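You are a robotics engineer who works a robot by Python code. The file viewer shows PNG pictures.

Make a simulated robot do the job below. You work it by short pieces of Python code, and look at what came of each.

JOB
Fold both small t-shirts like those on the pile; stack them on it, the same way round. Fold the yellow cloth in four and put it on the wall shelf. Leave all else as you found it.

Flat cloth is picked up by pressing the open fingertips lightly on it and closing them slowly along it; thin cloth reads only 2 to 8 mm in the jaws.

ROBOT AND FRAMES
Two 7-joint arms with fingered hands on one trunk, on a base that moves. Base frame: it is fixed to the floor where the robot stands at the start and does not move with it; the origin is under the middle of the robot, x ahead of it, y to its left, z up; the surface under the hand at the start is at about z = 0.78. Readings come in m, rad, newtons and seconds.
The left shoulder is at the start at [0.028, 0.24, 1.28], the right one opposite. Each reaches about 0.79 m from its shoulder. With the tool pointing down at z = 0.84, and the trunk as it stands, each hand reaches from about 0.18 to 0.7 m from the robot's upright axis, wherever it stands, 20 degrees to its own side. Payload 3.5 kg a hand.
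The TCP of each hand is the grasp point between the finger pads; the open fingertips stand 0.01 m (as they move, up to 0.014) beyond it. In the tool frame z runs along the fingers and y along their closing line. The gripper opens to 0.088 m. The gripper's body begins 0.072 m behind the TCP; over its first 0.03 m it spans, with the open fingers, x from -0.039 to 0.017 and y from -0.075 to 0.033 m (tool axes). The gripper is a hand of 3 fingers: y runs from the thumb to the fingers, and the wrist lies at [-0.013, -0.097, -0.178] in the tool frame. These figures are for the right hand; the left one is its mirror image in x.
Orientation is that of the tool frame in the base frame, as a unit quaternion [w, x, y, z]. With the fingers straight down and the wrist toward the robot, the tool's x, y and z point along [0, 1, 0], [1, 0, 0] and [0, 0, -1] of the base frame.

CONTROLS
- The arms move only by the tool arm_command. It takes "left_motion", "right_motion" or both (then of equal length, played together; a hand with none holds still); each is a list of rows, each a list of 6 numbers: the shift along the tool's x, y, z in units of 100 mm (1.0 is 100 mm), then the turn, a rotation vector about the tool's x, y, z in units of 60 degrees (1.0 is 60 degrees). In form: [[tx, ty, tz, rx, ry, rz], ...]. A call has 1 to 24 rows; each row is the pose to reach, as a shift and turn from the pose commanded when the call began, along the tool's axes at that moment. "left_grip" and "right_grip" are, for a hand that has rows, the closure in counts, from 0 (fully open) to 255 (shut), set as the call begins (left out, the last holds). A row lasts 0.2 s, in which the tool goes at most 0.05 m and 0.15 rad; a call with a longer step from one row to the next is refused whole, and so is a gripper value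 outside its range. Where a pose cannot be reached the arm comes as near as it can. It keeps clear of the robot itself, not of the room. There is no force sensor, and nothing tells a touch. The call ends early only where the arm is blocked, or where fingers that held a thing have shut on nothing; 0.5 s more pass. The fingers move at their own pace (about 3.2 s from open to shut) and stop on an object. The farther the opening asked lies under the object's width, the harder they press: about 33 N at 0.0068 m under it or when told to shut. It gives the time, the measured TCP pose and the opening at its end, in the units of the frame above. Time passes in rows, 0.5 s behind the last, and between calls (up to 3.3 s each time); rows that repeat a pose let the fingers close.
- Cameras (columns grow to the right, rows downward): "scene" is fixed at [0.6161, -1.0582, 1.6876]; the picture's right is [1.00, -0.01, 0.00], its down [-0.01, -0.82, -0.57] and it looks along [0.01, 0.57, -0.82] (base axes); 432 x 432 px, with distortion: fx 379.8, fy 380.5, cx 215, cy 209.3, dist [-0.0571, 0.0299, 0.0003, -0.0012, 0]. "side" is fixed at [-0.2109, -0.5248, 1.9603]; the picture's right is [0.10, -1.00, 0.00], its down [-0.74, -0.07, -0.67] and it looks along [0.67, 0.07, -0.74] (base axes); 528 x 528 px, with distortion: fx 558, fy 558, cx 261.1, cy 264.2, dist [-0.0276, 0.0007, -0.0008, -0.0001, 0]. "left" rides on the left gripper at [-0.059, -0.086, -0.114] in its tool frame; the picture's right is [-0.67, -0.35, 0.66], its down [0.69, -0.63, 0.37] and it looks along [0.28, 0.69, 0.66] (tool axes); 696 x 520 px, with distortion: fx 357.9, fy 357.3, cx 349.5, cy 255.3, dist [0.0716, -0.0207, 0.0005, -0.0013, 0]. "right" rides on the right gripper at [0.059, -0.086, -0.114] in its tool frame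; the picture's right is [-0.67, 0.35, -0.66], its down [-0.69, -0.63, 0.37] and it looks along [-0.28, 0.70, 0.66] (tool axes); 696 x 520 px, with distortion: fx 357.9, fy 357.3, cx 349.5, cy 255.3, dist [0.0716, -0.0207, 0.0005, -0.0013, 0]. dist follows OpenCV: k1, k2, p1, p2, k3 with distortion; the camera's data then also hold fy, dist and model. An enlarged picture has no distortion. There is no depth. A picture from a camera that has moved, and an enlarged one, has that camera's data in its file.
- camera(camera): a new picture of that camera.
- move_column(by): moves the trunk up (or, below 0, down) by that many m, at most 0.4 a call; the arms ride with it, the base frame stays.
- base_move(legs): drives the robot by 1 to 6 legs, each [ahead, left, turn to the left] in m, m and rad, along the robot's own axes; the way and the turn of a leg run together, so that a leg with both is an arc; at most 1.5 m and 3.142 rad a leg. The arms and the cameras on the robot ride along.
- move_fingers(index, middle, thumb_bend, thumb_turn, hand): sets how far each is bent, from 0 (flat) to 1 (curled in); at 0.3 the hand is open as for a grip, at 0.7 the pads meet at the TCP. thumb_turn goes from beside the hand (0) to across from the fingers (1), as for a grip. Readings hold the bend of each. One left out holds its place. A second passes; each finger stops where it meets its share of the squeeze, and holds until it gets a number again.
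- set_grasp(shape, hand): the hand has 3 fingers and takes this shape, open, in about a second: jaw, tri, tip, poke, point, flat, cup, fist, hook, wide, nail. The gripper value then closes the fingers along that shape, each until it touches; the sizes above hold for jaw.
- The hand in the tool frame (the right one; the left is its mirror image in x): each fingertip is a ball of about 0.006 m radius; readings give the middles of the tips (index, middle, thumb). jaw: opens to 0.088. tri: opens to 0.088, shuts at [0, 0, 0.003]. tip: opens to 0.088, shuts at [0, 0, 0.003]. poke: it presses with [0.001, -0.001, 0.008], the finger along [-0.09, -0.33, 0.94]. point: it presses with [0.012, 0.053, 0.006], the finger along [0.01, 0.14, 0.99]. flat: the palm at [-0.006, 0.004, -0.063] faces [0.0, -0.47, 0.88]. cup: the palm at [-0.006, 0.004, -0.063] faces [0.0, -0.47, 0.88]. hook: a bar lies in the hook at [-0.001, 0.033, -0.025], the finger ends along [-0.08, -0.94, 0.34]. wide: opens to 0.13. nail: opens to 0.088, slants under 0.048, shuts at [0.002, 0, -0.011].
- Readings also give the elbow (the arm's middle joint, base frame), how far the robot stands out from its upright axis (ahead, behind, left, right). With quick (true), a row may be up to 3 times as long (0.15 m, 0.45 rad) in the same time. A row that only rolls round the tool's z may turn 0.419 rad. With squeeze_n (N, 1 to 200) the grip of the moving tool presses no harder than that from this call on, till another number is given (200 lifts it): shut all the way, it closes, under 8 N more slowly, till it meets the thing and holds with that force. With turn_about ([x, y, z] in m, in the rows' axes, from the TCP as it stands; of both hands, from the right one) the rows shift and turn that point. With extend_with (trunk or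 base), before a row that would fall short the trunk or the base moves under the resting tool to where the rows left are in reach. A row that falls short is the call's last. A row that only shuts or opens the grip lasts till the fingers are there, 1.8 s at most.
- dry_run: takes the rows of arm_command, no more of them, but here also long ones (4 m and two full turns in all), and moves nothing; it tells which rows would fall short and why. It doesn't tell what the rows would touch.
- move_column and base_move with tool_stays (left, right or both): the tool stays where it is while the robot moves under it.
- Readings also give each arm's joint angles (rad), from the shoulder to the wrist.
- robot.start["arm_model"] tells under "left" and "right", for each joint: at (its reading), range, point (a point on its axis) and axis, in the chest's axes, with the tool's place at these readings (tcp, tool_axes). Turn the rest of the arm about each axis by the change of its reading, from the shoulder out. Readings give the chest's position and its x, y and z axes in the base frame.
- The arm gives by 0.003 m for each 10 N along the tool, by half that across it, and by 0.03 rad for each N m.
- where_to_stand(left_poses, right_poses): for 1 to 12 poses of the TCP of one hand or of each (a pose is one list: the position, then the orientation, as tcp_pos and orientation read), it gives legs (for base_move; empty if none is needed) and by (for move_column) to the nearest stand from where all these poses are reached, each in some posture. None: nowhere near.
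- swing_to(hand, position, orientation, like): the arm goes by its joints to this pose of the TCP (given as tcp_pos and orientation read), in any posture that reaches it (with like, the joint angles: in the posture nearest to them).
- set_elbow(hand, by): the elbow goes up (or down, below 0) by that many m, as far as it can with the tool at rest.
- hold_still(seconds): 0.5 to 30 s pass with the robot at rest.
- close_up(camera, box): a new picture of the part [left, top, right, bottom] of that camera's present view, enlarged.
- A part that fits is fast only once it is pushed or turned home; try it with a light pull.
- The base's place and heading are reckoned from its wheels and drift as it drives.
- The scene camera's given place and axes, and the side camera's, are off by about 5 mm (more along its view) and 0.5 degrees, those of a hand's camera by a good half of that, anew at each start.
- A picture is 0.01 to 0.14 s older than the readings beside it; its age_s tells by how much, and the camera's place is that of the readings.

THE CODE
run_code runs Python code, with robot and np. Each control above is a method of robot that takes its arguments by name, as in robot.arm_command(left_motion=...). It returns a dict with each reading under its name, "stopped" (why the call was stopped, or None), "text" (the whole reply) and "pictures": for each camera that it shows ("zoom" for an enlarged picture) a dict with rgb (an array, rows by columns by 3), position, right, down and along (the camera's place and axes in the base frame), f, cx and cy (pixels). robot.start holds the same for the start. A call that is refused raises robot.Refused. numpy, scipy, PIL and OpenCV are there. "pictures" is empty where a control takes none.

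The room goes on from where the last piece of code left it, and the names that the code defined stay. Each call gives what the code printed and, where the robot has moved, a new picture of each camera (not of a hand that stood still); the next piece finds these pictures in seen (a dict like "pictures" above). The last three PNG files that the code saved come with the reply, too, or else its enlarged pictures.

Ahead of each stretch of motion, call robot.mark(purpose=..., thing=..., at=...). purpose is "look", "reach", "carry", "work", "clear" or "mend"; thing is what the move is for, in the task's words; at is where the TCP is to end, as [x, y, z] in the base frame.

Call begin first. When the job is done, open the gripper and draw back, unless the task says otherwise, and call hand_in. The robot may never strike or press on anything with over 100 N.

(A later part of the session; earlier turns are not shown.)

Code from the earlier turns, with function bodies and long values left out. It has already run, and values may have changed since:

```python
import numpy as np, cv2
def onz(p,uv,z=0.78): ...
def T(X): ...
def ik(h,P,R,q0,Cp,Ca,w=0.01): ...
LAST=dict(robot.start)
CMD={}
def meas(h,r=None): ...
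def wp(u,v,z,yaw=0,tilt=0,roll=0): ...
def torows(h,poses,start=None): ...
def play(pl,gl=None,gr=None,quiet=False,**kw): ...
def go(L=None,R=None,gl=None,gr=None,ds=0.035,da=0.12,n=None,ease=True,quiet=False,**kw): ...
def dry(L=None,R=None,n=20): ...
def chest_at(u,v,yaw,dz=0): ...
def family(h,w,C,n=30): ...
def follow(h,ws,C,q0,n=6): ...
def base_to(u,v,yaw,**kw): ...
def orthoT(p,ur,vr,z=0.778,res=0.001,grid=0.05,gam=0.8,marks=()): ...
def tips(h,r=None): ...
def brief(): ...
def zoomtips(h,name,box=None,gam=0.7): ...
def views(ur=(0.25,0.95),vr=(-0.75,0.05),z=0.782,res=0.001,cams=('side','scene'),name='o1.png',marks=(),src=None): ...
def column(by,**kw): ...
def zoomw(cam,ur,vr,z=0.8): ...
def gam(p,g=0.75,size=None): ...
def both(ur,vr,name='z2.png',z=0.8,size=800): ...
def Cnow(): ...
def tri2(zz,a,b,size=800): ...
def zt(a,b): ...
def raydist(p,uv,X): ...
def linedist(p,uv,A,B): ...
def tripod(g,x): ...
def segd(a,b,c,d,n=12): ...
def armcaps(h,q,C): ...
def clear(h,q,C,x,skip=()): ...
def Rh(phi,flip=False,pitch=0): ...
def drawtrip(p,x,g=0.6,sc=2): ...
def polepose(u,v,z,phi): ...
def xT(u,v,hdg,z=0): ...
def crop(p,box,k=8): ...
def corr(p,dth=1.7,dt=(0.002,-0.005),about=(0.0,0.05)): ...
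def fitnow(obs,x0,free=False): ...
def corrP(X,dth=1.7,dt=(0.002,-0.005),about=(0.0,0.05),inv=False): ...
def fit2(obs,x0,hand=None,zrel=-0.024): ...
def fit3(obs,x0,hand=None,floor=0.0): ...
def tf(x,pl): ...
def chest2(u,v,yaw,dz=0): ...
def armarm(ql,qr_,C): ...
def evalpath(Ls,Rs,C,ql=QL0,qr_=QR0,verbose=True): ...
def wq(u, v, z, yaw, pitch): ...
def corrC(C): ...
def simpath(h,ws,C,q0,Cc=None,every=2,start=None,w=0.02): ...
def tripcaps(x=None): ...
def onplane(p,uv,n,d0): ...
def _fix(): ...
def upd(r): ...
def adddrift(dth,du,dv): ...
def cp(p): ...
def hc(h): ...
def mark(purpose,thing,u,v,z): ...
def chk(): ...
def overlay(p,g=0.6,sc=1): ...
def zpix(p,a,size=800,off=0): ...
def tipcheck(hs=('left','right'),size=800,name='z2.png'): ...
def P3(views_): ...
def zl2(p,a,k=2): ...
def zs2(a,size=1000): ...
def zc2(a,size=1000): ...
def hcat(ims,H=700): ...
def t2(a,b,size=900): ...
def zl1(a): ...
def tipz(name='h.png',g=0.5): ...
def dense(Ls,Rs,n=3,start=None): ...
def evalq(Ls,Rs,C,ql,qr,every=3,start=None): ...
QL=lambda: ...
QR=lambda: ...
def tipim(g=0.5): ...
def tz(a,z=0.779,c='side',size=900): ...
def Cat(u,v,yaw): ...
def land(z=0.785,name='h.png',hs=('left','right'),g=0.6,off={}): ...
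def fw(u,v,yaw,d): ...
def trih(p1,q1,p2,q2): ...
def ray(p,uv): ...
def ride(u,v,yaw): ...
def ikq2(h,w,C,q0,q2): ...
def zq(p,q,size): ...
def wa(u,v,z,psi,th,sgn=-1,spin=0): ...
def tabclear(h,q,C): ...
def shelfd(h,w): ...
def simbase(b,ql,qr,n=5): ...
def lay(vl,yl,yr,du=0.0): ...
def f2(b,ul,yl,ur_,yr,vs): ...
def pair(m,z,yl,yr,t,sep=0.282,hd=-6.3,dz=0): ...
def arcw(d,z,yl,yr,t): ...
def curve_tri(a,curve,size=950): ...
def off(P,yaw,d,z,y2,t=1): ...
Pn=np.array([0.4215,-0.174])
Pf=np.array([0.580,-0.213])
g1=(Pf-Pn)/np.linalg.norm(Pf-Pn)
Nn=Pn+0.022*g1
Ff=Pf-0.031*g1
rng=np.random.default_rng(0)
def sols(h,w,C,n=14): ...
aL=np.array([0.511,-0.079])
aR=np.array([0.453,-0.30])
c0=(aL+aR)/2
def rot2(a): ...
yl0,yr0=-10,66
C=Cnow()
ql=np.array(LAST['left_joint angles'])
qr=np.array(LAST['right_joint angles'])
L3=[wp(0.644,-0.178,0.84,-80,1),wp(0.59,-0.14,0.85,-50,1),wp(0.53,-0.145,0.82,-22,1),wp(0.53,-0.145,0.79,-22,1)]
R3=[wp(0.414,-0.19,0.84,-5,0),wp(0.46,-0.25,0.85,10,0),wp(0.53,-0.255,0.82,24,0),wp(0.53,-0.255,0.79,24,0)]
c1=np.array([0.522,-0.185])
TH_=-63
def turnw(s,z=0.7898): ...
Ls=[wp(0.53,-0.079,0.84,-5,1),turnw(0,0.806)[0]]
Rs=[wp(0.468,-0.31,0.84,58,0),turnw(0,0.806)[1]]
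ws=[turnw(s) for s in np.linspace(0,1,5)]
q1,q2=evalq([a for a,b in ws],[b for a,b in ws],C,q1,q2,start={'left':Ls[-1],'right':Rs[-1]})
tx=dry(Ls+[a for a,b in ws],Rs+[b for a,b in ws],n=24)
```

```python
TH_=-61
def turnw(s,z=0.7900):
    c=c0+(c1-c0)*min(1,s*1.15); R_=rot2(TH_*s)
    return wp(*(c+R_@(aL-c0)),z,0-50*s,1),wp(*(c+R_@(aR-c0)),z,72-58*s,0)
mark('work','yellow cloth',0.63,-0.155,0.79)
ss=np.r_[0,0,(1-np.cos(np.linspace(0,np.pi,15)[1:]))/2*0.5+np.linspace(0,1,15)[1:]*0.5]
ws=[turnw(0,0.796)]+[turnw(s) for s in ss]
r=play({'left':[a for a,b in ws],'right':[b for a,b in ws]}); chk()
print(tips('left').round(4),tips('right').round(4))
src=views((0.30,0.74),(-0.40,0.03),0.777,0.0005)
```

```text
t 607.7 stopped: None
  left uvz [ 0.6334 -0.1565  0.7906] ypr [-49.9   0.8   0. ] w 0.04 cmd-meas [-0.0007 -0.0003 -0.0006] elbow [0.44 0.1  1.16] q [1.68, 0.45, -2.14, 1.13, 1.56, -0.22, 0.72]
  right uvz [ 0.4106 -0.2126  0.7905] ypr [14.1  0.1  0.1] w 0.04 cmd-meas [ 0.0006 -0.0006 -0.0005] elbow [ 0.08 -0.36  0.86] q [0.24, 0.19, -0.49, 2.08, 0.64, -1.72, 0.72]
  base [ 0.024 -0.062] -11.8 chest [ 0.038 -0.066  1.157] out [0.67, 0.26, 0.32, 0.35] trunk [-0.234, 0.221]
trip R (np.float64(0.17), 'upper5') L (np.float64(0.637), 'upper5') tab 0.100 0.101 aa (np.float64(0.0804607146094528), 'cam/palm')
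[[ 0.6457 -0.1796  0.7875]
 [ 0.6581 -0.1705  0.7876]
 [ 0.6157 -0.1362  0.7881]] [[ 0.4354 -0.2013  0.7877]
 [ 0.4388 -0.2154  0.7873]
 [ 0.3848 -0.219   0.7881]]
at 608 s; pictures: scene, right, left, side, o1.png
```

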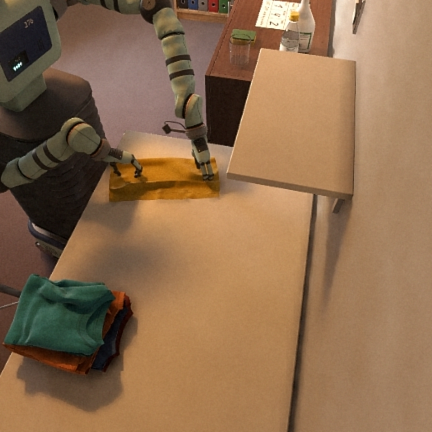

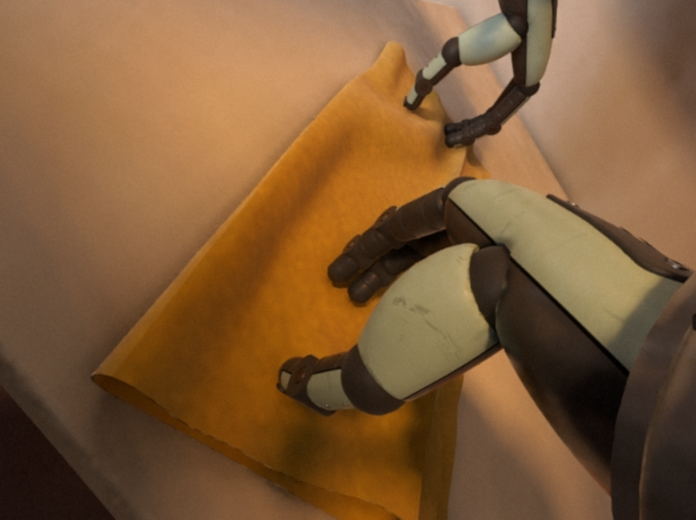

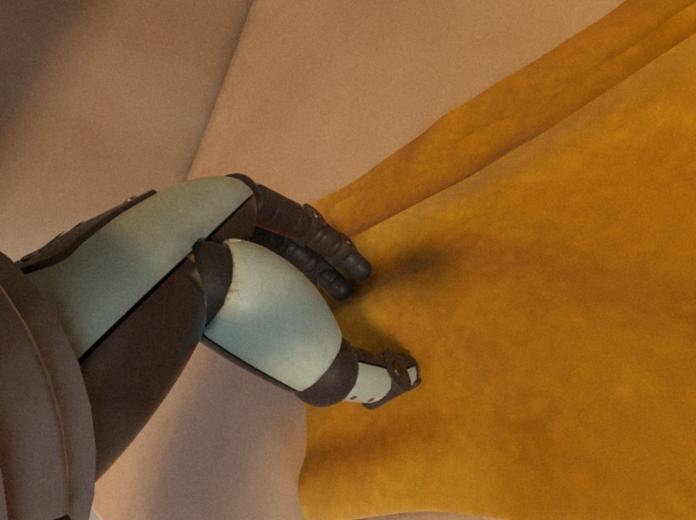

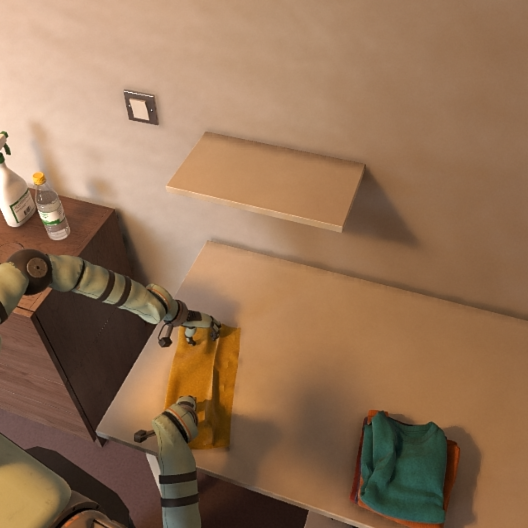

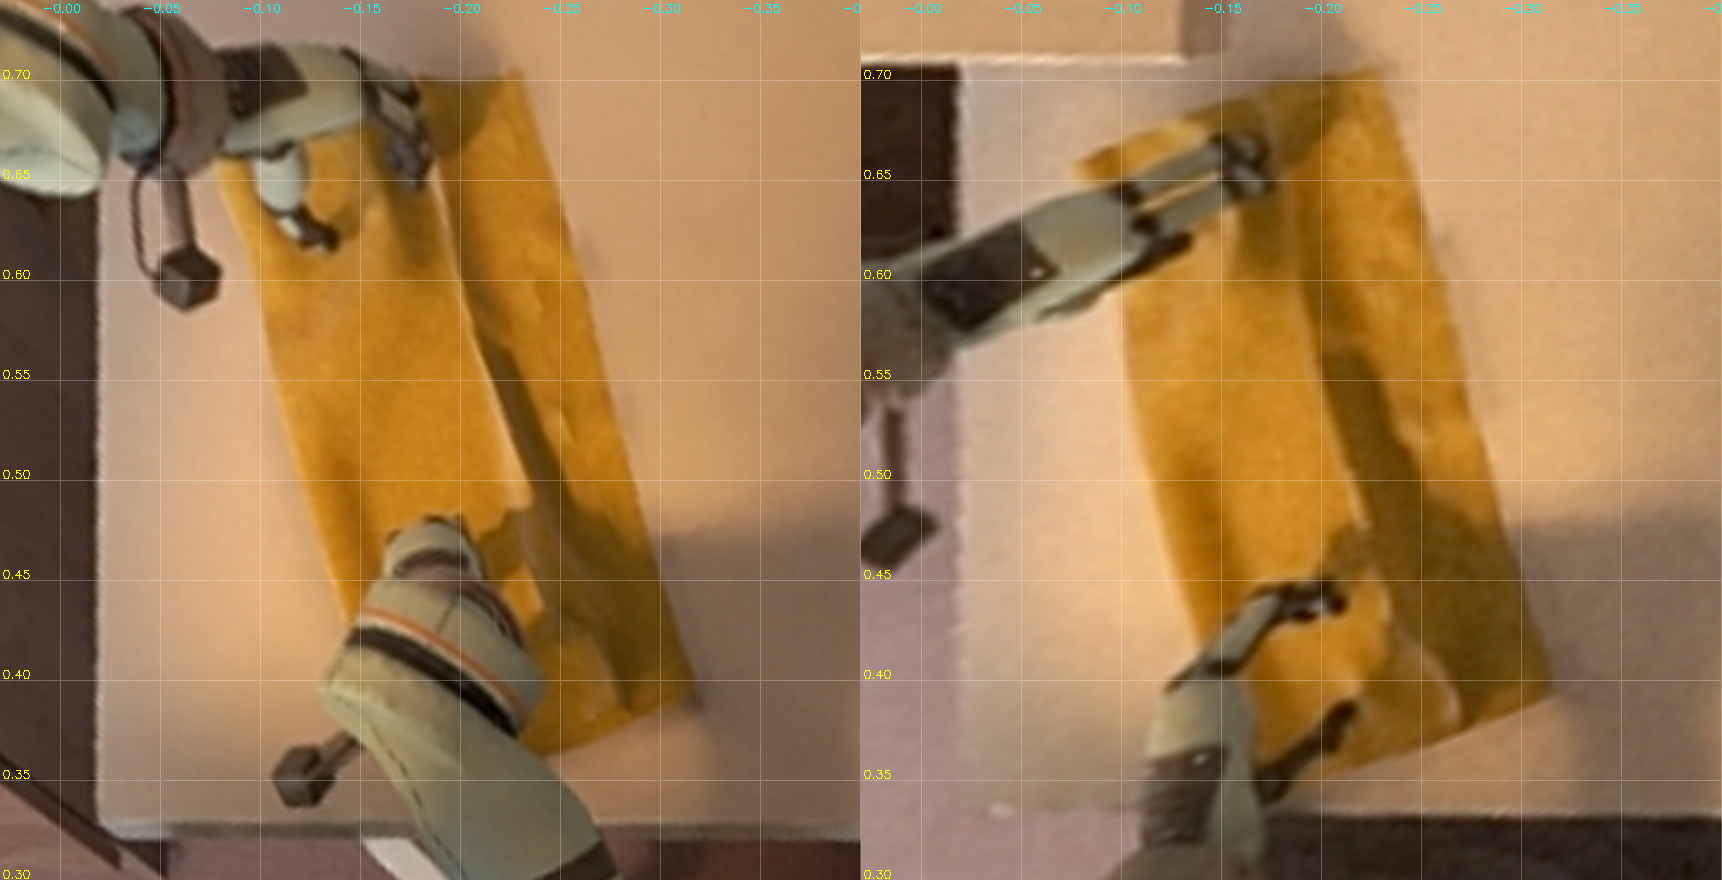

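```python
ML=np.array([0.509,-0.138]); MR=np.array([0.540,-0.242])
C=Cnow(); ql=np.array(LAST['left_joint angles']); qr=np.array(LAST['right_joint angles'])
for a in (24,20,16):
    Ls=[wp(0.632,-0.155,0.822,-48,1),wp(0.58,-0.12,0.84,-30,1),wp(*ML,0.826,16-a,1)]
    Rs=[wp(0.411,-0.214,0.825,15,0),wp(0.46,-0.265,0.845,28,0),wp(*MR,0.826,16+a,0)]
    print(a); evalq(Ls,Rs,C,ql,qr,every=2 if a==24 else 9)
    print(dry(Ls+[wp(*ML,0.79,16-a,1)],Rs+[wp(*MR,0.79,16+a,0)])[:300])
```

```text
24
 L [ 0.62 -0.15  0.83] e0.000 [ 1.7  0.6 -2.1  1.3  1.2 -0.4  1.2] el [0.45 0.13 1.18] tab 0.13 | R [ 0.42 -0.22  0.83] e0.000 [ 0.3  0.2 -0.4  2.1  0.8 -1.9  0.7] el [ 0.1  -0.36  0.86] trip 0.17 tab 0.13 | aa 0.067 cam/palm
 L [ 0.59 -0.13  0.84] e0.000 [ 1.7  0.7 -1.9  1.6  1.  -0.7  1.6] el [0.45 0.16 1.18] tab 0.14 | R [ 0.45 -0.25  0.84] e0.000 [ 0.4  0.3 -0.3  2.   1.  -1.8  0.5] el [ 0.13 -0.39  0.88] trip 0.17 tab 0.13 | aa 0.063 cam/palm
 L [ 0.56 -0.13  0.84] e0.000 [ 1.7  0.7 -1.9  1.7  1.  -1.   2. ] el [0.45 0.16 1.18] tab 0.14 | R [ 0.48 -0.26  0.84] e0.000 [ 0.5  0.3 -0.3  1.9  1.1 -1.8  0.4] el [ 0.16 -0.4   0.89] trip 0.17 tab 0.12 | aa 0.049 cam/palm
 L [ 0.53 -0.13  0.83] e0.000 [ 1.7  0.6 -1.9  1.8  1.1 -1.3  2.3] el [0.45 0.14 1.17] tab 0.14 | R [ 0.52 -0.25  0.83] e0.000 [ 0.6  0.3 -0.3  1.7  1.1 -1.7  0.2] el [ 0.19 -0.39  0.91] trip 0.17 tab 0.11 | aa 0.024 palm/palm
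every row is in reach
left fingertips at the last pose, as now bent (base frame): [[0.484, -0.269, 0.787], [0.49, -0.255, 0.787], [0.437, -0.244, 0.787]]
right fingertips at the last pose, as now bent (base frame): [[0.486, -0.346, 0.787], [0.492, -0.358, 0.787], [0.441, -0.373, 0.788]]
20
 L [ 0.51 -0.14  0.83] e0.000 [ 1.7  0.5 -1.9  1.8  1.2 -1.4  2.5] el [0.45 0.11 1.17] tab 0.13 | R [ 0.54 -0.24  0.83] e0.000 [ 0.7  0.2 -0.3  1.6  1.1 -1.6  0.2] el [ 0.21 -0.38  0.91] trip 0.17 tab 0.11 | aa 0.007 cam/cam
every row is in reach
left fingertips at the last pose, as now bent (base frame): [[0.484, -0.267, 0.787], [0.49, -0.253, 0.787], [0.437, -0.246, 0.787]]
right fingertips at the last pose, as now bent (base frame): [[0.487, -0.347, 0.787], [0.493, -0.36, 0.787], [0.44, -0.371, 0.788]]
16
 L [ 0.51 -0.14  0.83] e0.000 [ 1.7  0.5 -1.9  1.8  1.3 -1.5  2.6] el [0.45 0.1  1.17] tab 0.13 | R [ 0.54 -0.24  0.83] e0.000 [ 0.7  0.2 -0.3  1.6  1.  -1.6  0.3] el [ 0.2  -0.38  0.91] trip 0.17 tab 0.11 | aa -0.007 cam/cam
every row is in reach
left fingertips at the last pose, as now bent (base frame): [[0.485, -0.266, 0.787], [0.49, -0.251, 0.787], [0.436, -0.248, 0.787]]
right fingertips at the last pose, as now bent (base frame): [[0.488, -0.349, 0.787], [0.493, -0.362, 0.787], [0.439, -0.37, 0.788]]
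at 608 s; pictures: scene, side
```

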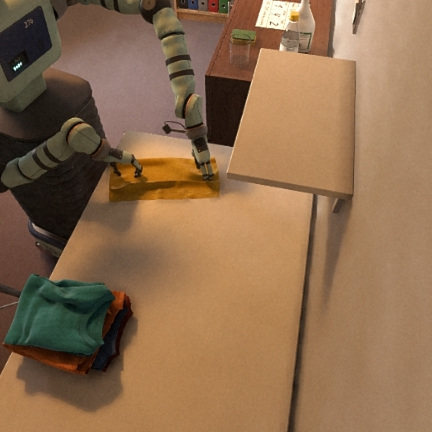

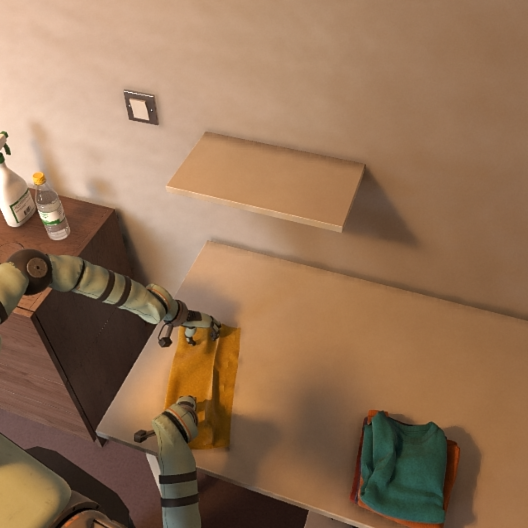

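```python
print('near-left (right cam)',T(onz(hc('right'),np.array((92,377)),0.789)).round(4))
a=23.5
Ls=[wp(0.632,-0.155,0.822,-48,1),wp(0.58,-0.12,0.84,-30,1),wp(*ML,0.824,16-a,1)]
Rs=[wp(0.411,-0.214,0.825,15,0),wp(0.46,-0.265,0.845,28,0),wp(*MR,0.824,16+a,0)]
mark('reach','yellow cloth',*ML,0.79)
r=go(Ls,Rs,gl=148,gr=148); chk()
print(tips('left').round(4),tips('right').round(4))
zz=both((0.33,0.72),(-0.33,-0.07),z=0.78,size=980)
land(0.783)
```

```text
near-left (right cam) [ 0.3374 -0.1759  0.789 ]
t 610.4 stopped: None
  left uvz [ 0.5093 -0.1386  0.8241] ypr [-7.8  1.1 -0. ] w 0.0367 cmd-meas [-0.0003  0.0006 -0.0001] elbow [0.45 0.12 1.17] q [1.67, 0.53, -1.88, 1.8, 1.13, -1.42, 2.47]
  right uvz [ 0.5394 -0.2411  0.8228] ypr [39.6  0.1  0.1] w 0.0364 cmd-meas [ 0.0006 -0.0009  0.0012] elbow [ 0.21 -0.4   0.92] q [0.7, 0.3, -0.37, 1.56, 1.17, -1.57, 0.16]
  base [ 0.024 -0.062] -11.8 chest [ 0.039 -0.066  1.158] out [0.58, 0.26, 0.33, 0.36] trunk [-0.234, 0.221]
trip R (np.float64(0.172), 'upper5') L (np.float64(0.572), 'cam0') tab 0.132 0.111 aa (np.float64(0.017941762790234975), 'palm/palm')
[[ 0.5325 -0.1469  0.8216]
 [ 0.5339 -0.1318  0.8222]
 [ 0.4841 -0.1353  0.8222]] [[ 0.5548 -0.2224  0.8198]
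 [ 0.564  -0.2323  0.8203]
 [ 0.5203 -0.2575  0.82  ]]
at 610 s; pictures: scene, right, left, side, z2.png, h.png
```

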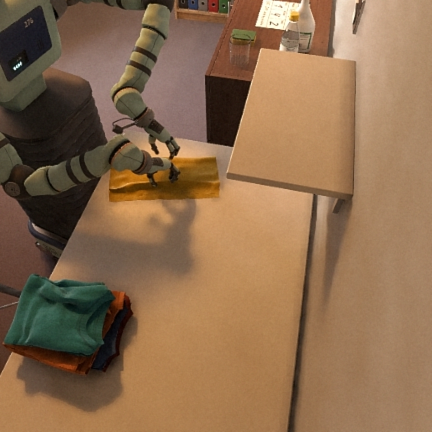

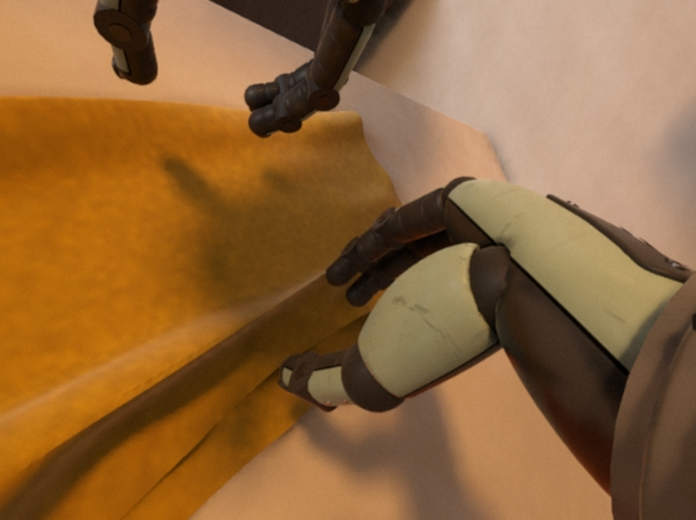

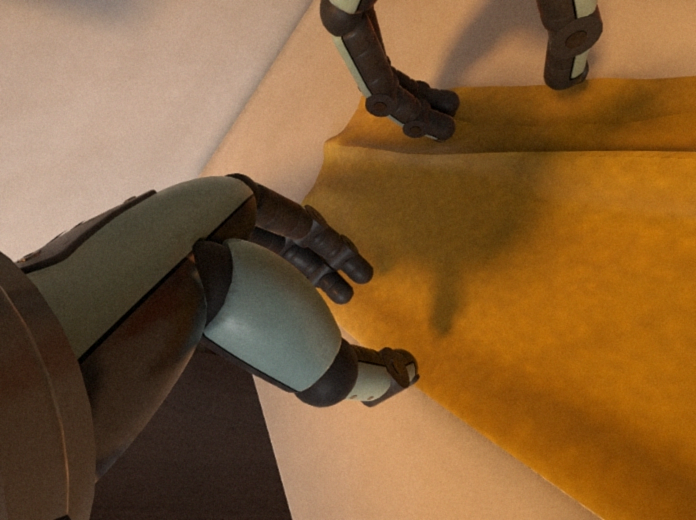

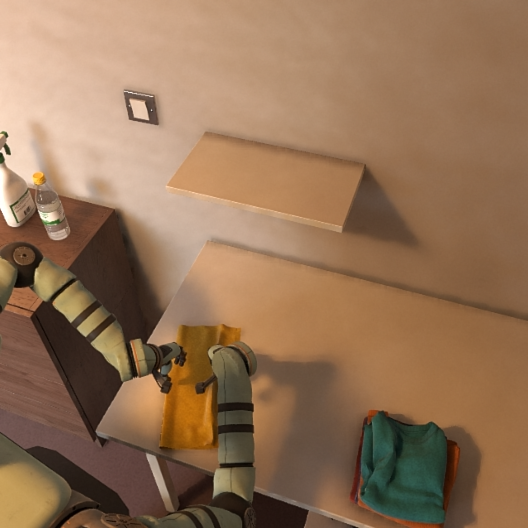

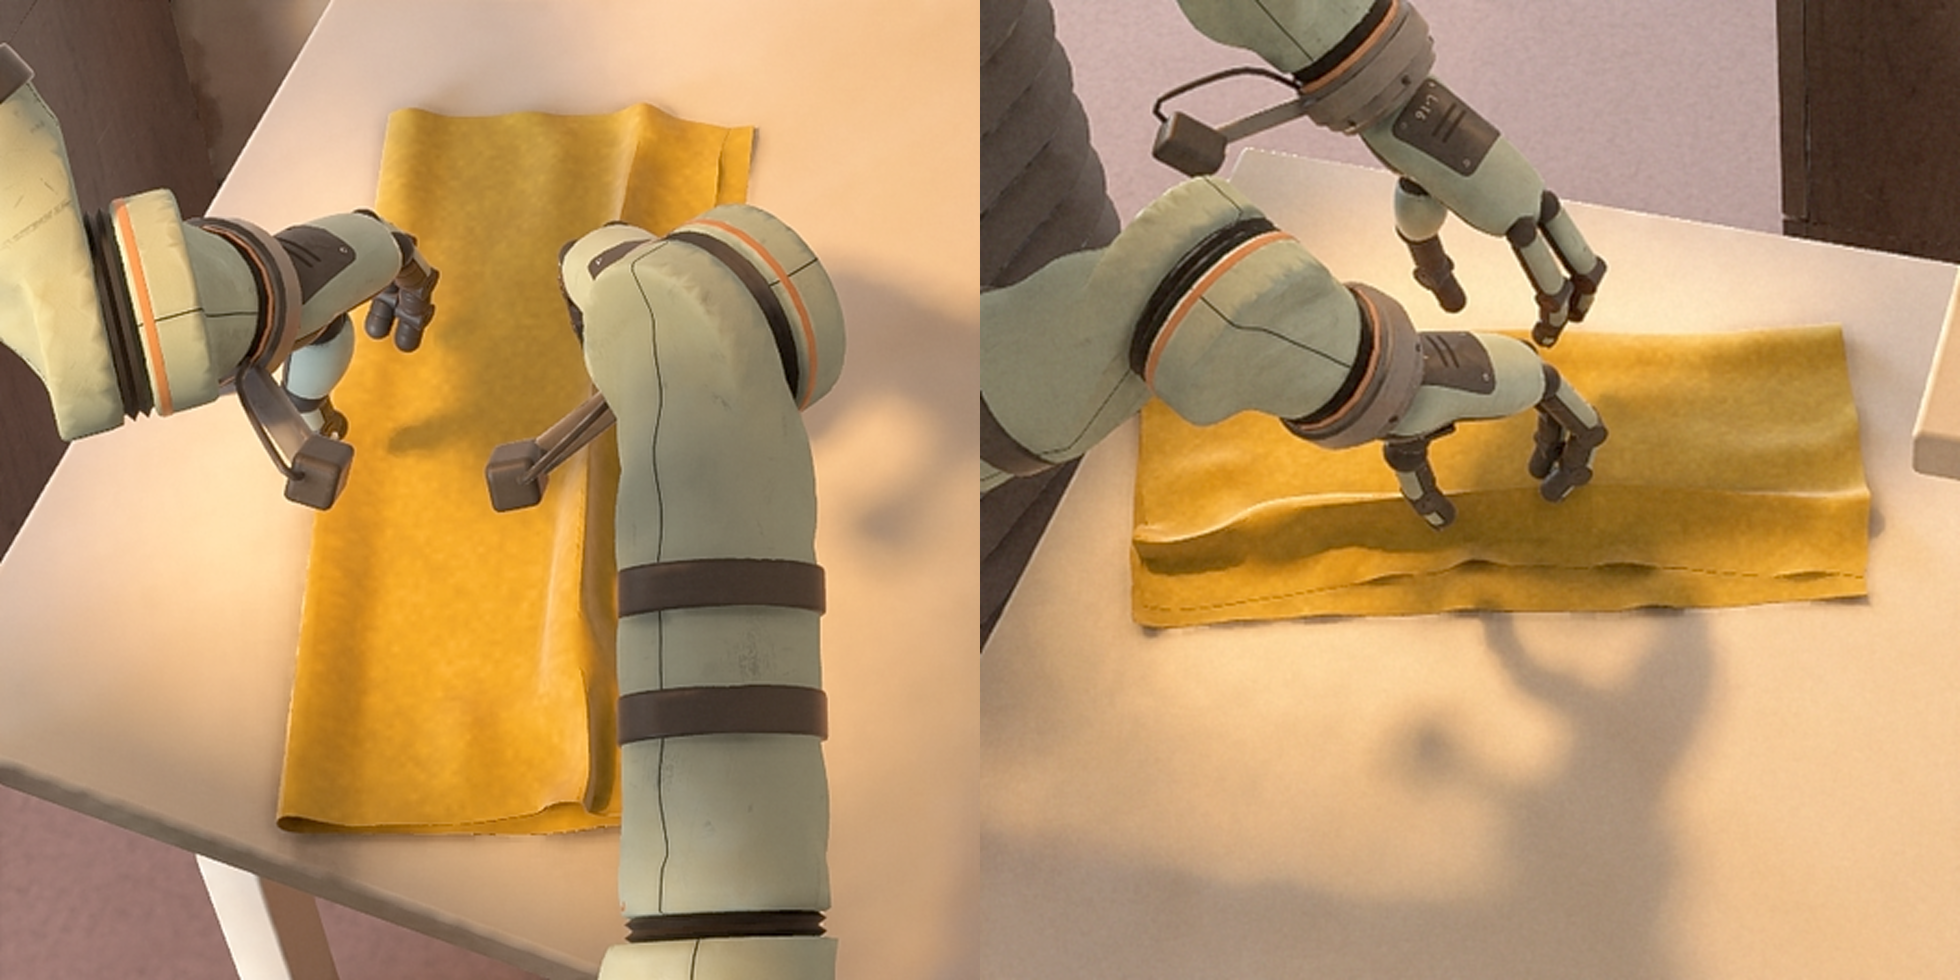

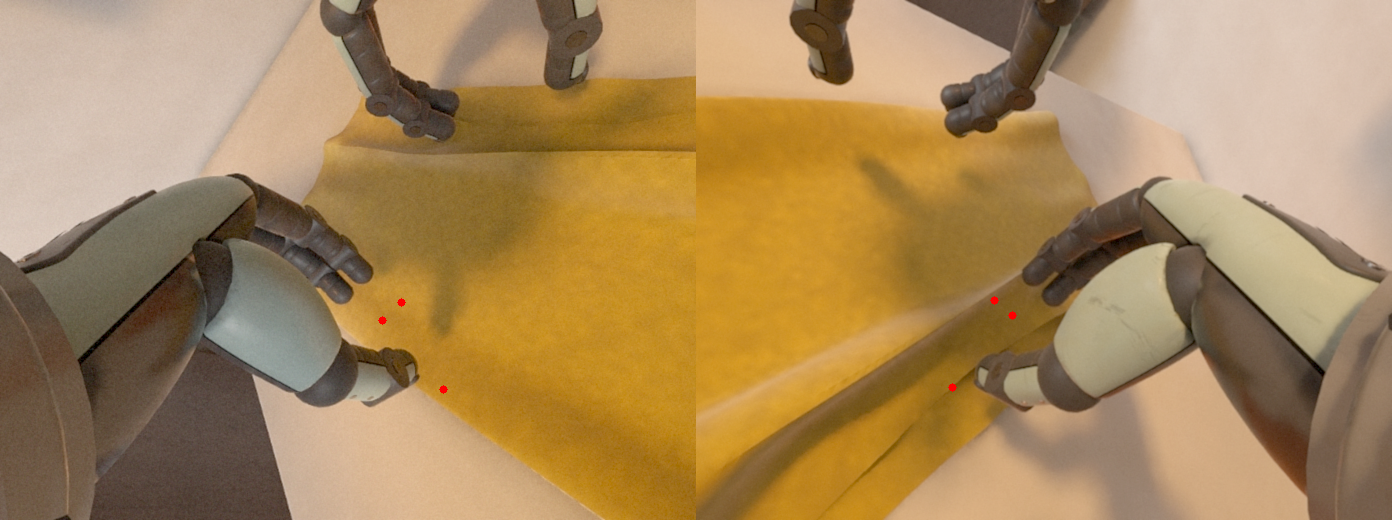

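```python
def on(cam,px,z,size=980,zz_=None):
    z_=(zz_ or zz)[cam]; n=z_['rgb'].shape[0]; px=np.array(px,float)
    if cam=='scene': px[0]-=size
    return T(onz(z_,(px+.5)*n/size-.5,z-0.007)).round(4)
print('far-left',t2((389,114),(1841,324),980),'far-right',t2((756,127),(1868,596),980),'far-right top',t2((729,129),(1867,578),980))
print('near-left',on('side',(277,822),0.787),'near-right',on('scene',(1133,622),0.786),'near-right top',on('scene',(1142,609),0.787))
print('L index tip',t2((407,339),(1545,335),980),'L mid',t2((377,327),(1577,311),980), tips('left').round(3))
print('R thumb',on('scene',(1440,516),0.82),'R middle',on('scene',(1553,488),0.8203), tips('right').round(3))
pl_=hc('left'); pr_=hc('right')
print('far-left by right cam',T(onz(pr_,np.array((360,113)),0.789)).round(3))
```

```text
far-left ([0.661, -0.072, 0.782], 0.0016) far-right ([0.709, -0.23, 0.782], 0.0023) far-right top ([0.706, -0.218, 0.779], 0.0023)
near-left [ 0.3406 -0.1746  0.78  ] near-right [ 0.3942 -0.317   0.779 ] near-right top [ 0.3959 -0.31    0.78  ]
L index tip ([0.536, -0.142, 0.819], 0.0016) L mid ([0.543, -0.122, 0.812], 0.0049) [[ 0.532 -0.147  0.822]
 [ 0.534 -0.132  0.822]
 [ 0.484 -0.135  0.822]]
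R thumb [ 0.5216 -0.2542  0.813 ] R middle [ 0.5659 -0.2282  0.8133] [[ 0.555 -0.222  0.82 ]
 [ 0.564 -0.232  0.82 ]
 [ 0.52  -0.257  0.82 ]]
far-left by right cam [ 0.664 -0.077  0.789]
at 610 s; pictures: none, as the robot has not moved
```

```python
ML=np.array([0.502,-0.142]); MR=np.array([0.5355,-0.2368])
Ls=[wp(*ML,0.803,-6.5,1),wp(*ML,0.7896,-6.5,0.5)]; Rs=[wp(*MR,0.803,40,0),wp(*MR,0.7894,40,0)]
tx=dry(Ls,Rs,n=4); print(tx[:60])
if tx.startswith('every'):
    r=go(Ls,Rs,n=4); chk()
    print(tips('left').round(4),tips('right').round(4))
    land(0.783,name='h0.png')
    ok=all(np.linalg.norm(CMD[h][0]-meas(h)[0])<0.005 for h in ('left','right'))
    if ok:
        mark('work','yellow cloth',*ML,0.79)
        r=go([wp(*ML,0.7899,-6.5,0.5)],[wp(*MR,0.7897,40,0)],gl=255,gr=255,n=8,ease=False)
        print(LAST['left_fingertips'],LAST['right_fingertips'])
        zz=both((0.33,0.72),(-0.33,-0.07),z=0.78,size=980)
```

```text
every row is in reach
left fingertips at the last pose, as n
t 611.6 stopped: None
  left uvz [ 0.5022 -0.1423  0.7903] ypr [-6.3  0.6  0. ] w 0.0367 cmd-meas [-0.0002  0.0003 -0.0007] elbow [0.44 0.11 1.14] q [1.6, 0.47, -1.89, 1.73, 1.1, -1.42, 2.5]
  right uvz [ 0.535  -0.2359  0.7908] ypr [40.1  0.2  0.1] w 0.0367 cmd-meas [ 0.0005 -0.0009 -0.0014] elbow [ 0.2  -0.39  0.91] q [0.65, 0.27, -0.38, 1.51, 1.11, -1.48, 0.08]
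  base [ 0.024 -0.062] -11.8 chest [ 0.038 -0.066  1.157] out [0.58, 0.26, 0.32, 0.36] trunk [-0.234, 0.221]
trip R (np.float64(0.172), 'upper5') L (np.float64(0.553), 'cam0') tab 0.099 0.097 aa (np.float64(0.009462617643123103), 'cam/cam')
[[ 0.5256 -0.15    0.7875]
 [ 0.5266 -0.135   0.7882]
 [ 0.4769 -0.1397  0.7886]] [[ 0.5503 -0.217   0.7879]
 [ 0.5596 -0.2269  0.7884]
 [ 0.5157 -0.252   0.7888]]
t 615.6 stopped: None
  left uvz [ 0.5029 -0.1423  0.7917] ypr [-6.4  0.7  0.1] w 0.0 cmd-meas [-0.0009  0.0003 -0.0018] elbow [0.44 0.11 1.14] q [1.6, 0.47, -1.89, 1.73, 1.1, -1.42, 2.5]
  right uvz [ 0.5353 -0.235   0.7915] ypr [40.1  0.3  0. ] w 0.0 cmd-meas [ 0.0002 -0.0018 -0.0018] elbow [ 0.2  -0.39  0.91] q [0.66, 0.27, -0.38, 1.51, 1.11, -1.48, 0.08]
  base [ 0.024 -0.062] -11.8 chest [ 0.038 -0.066  1.157] out [0.57, 0.26, 0.32, 0.36] trunk [-0.234, 0.221]
[[-0.0057, 0.0079, 0.0025], [0.0081, 0.0023, 0.0047], [-0.0009, -0.0068, 0.0039]] [[0.0041, 0.0096, 0.0032], [-0.0072, 0.0023, 0.0041], [0.0012, -0.0033, 0.0029]]
at 616 s; pictures: scene, right, left, side, h0.png, z2.png
```

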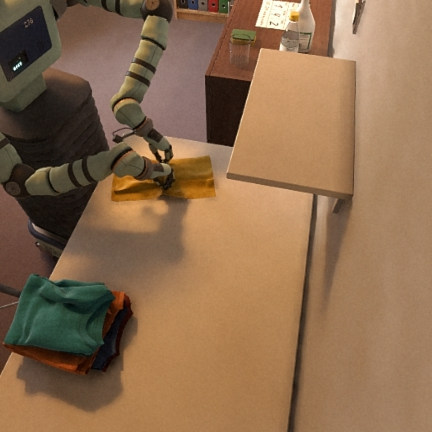

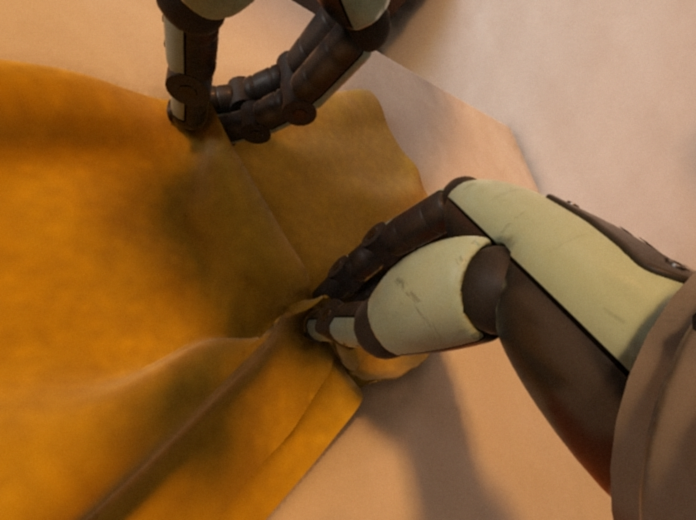

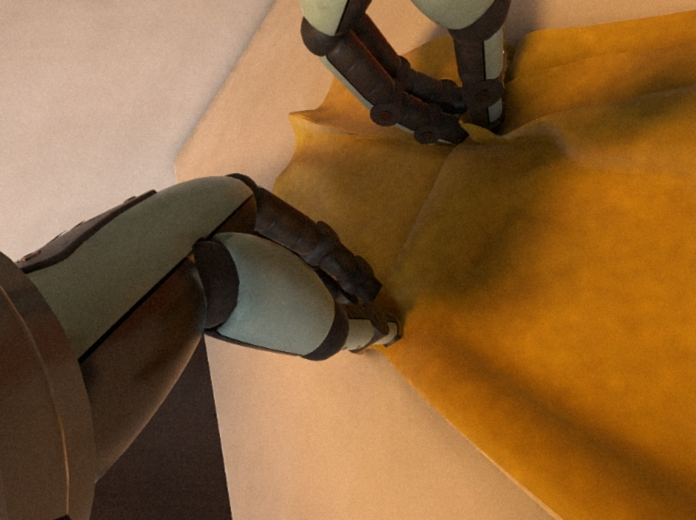

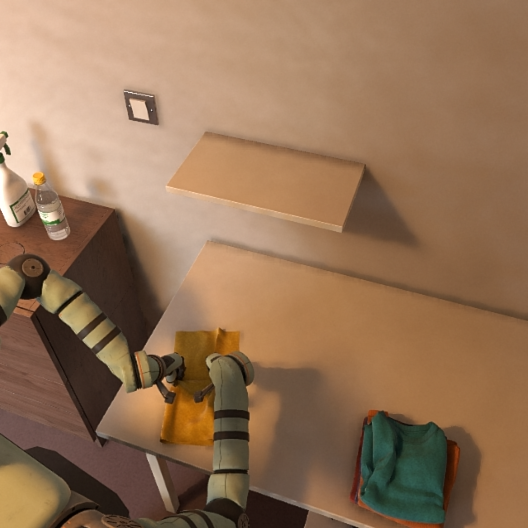

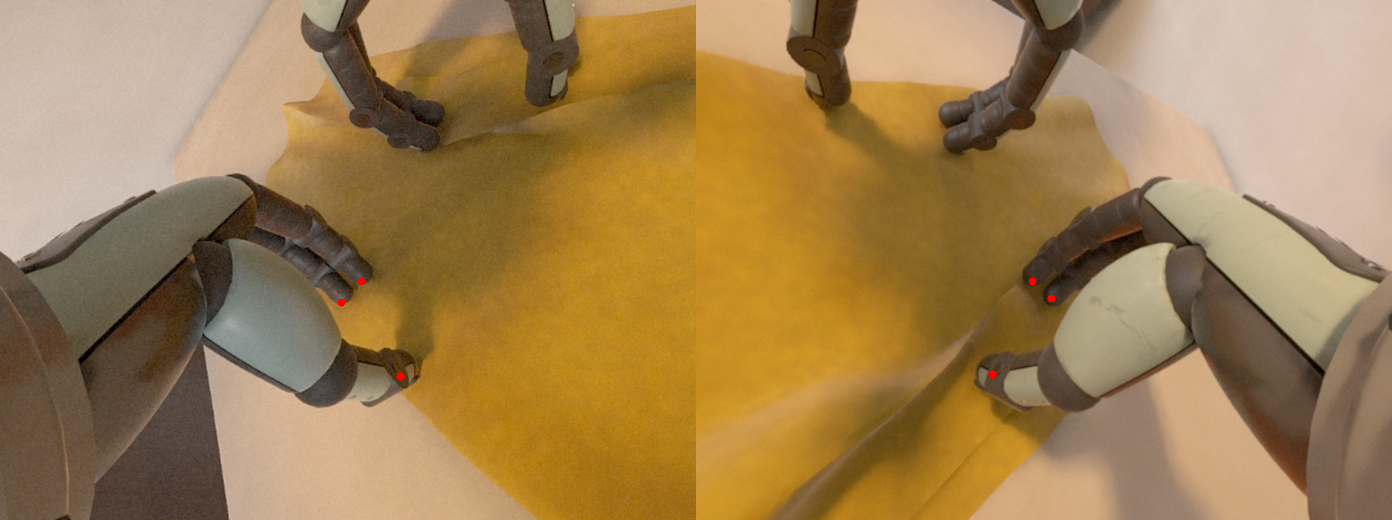

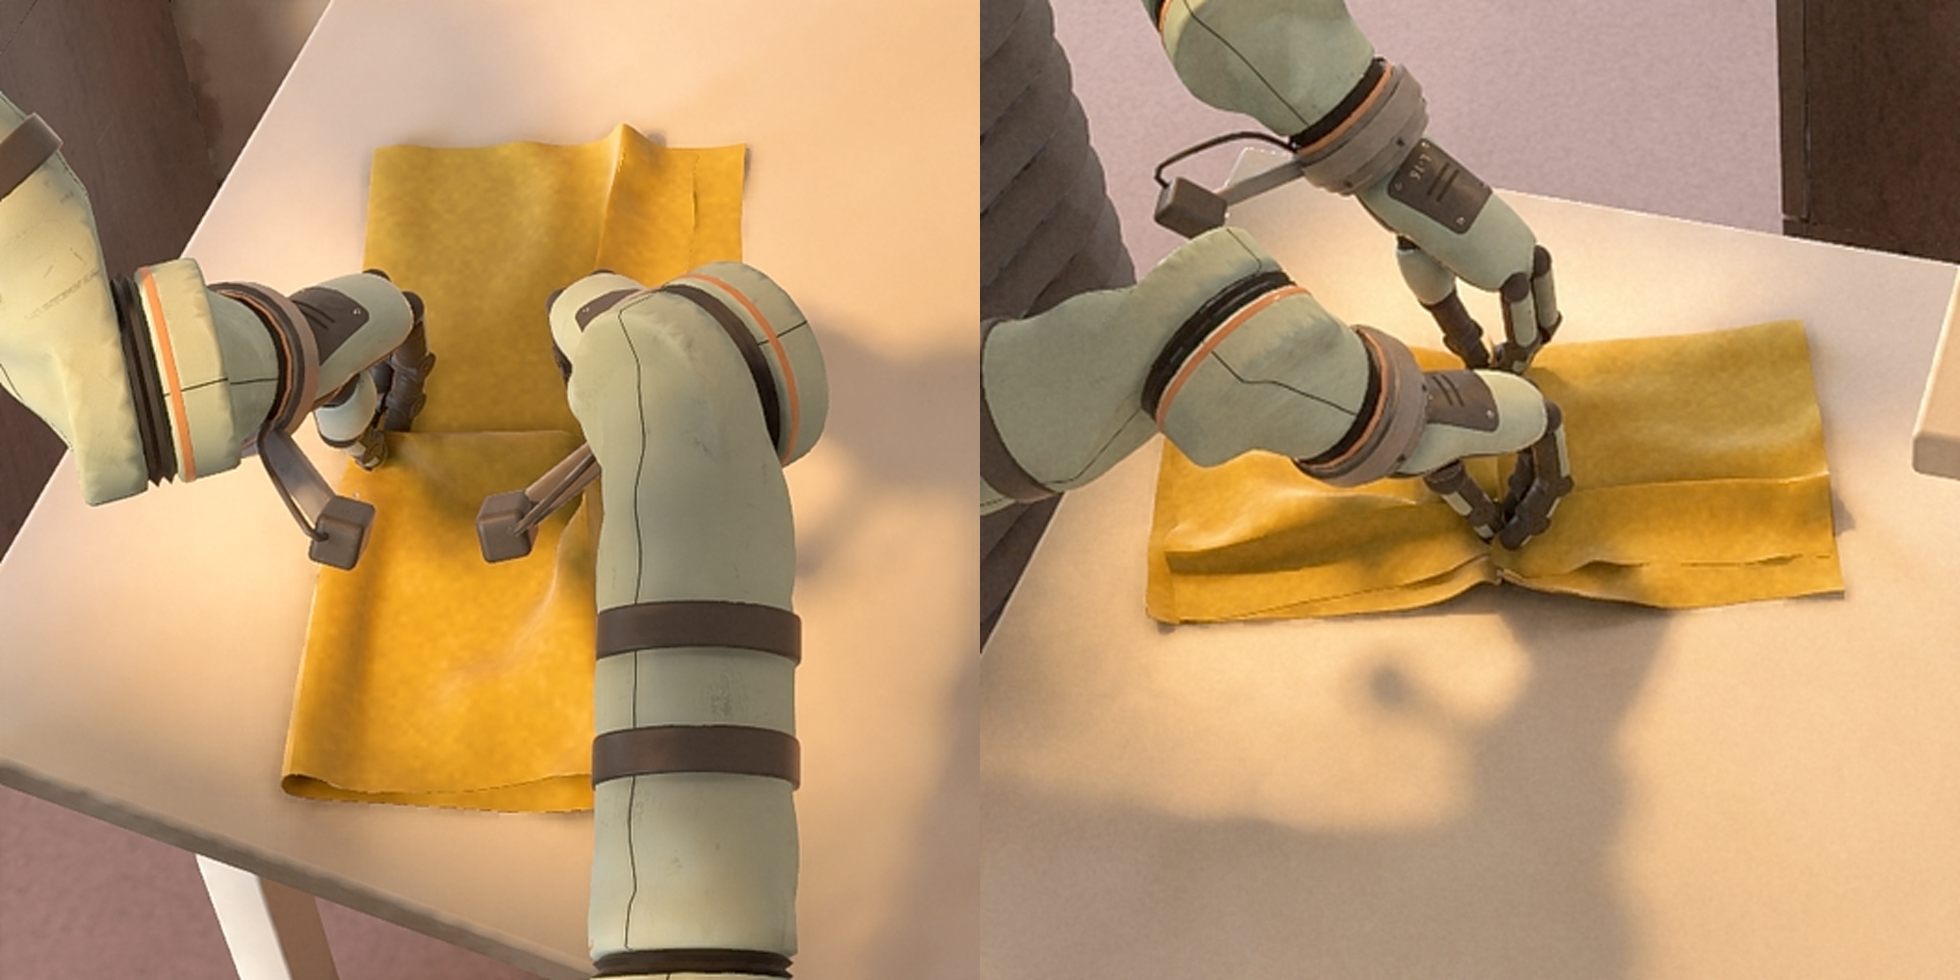

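```python
print('far-left',t2((375,149),(1801,321),980),'far-right',t2((746,144),(1844,592),980),'near-left',on('side',(282,778),0.788),'near-right',on('scene',(1148,613),0.786))
Ls=[wp(*ML,0.80,-6.5,0.5),wp(*ML,0.85,-7,3)]; Rs=[wp(*MR,0.80,40,0),wp(*MR,0.85,40.5,3)]
r=go(Ls,Rs,ds=0.02); chk()
print(LAST['left_fingertips'],LAST['right_fingertips'])
zz=both((0.36,0.69),(-0.33,-0.07),z=0.80,size=980)
```

```text
far-left ([0.642, -0.074, 0.781], 0.0016) far-right ([0.698, -0.23, 0.782], 0.0017) near-left [ 0.3568 -0.1689  0.781 ] near-right [ 0.3989 -0.3108  0.779 ]
t 617.0 stopped: None
  left uvz [ 0.502  -0.1423  0.8501] ypr [-6.8  3.  -0.3] w 0.0 cmd-meas [-0.      0.0003 -0.0001] elbow [0.45 0.12 1.18] q [1.72, 0.54, -1.86, 1.88, 1.19, -1.5, 2.54]
  right uvz [ 0.5349 -0.2358  0.8498] ypr [40.4  2.7  0. ] w 0.0 cmd-meas [ 0.0006 -0.001   0.0002] elbow [ 0.21 -0.4   0.92] q [0.7, 0.31, -0.35, 1.65, 1.21, -1.62, 0.2]
  base [ 0.024 -0.062] -11.8 chest [ 0.039 -0.066  1.156] out [0.57, 0.26, 0.33, 0.37] trunk [-0.234, 0.221]
trip R (np.float64(0.173), 'upper5') L (np.float64(0.569), 'fore5') tab 0.155 0.118 aa (np.float64(0.01314690254254948), 'palm/palm')
[[-0.0048, 0.0071, 0.003], [0.0079, 0.0034, 0.0047], [-0.0012, -0.0059, 0.0033]] [[0.0048, 0.0079, 0.0024], [-0.0072, 0.0023, 0.0041], [0.0012, -0.0033, 0.0029]]
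at 617 s; pictures: scene, right, left, side, z2.png
```

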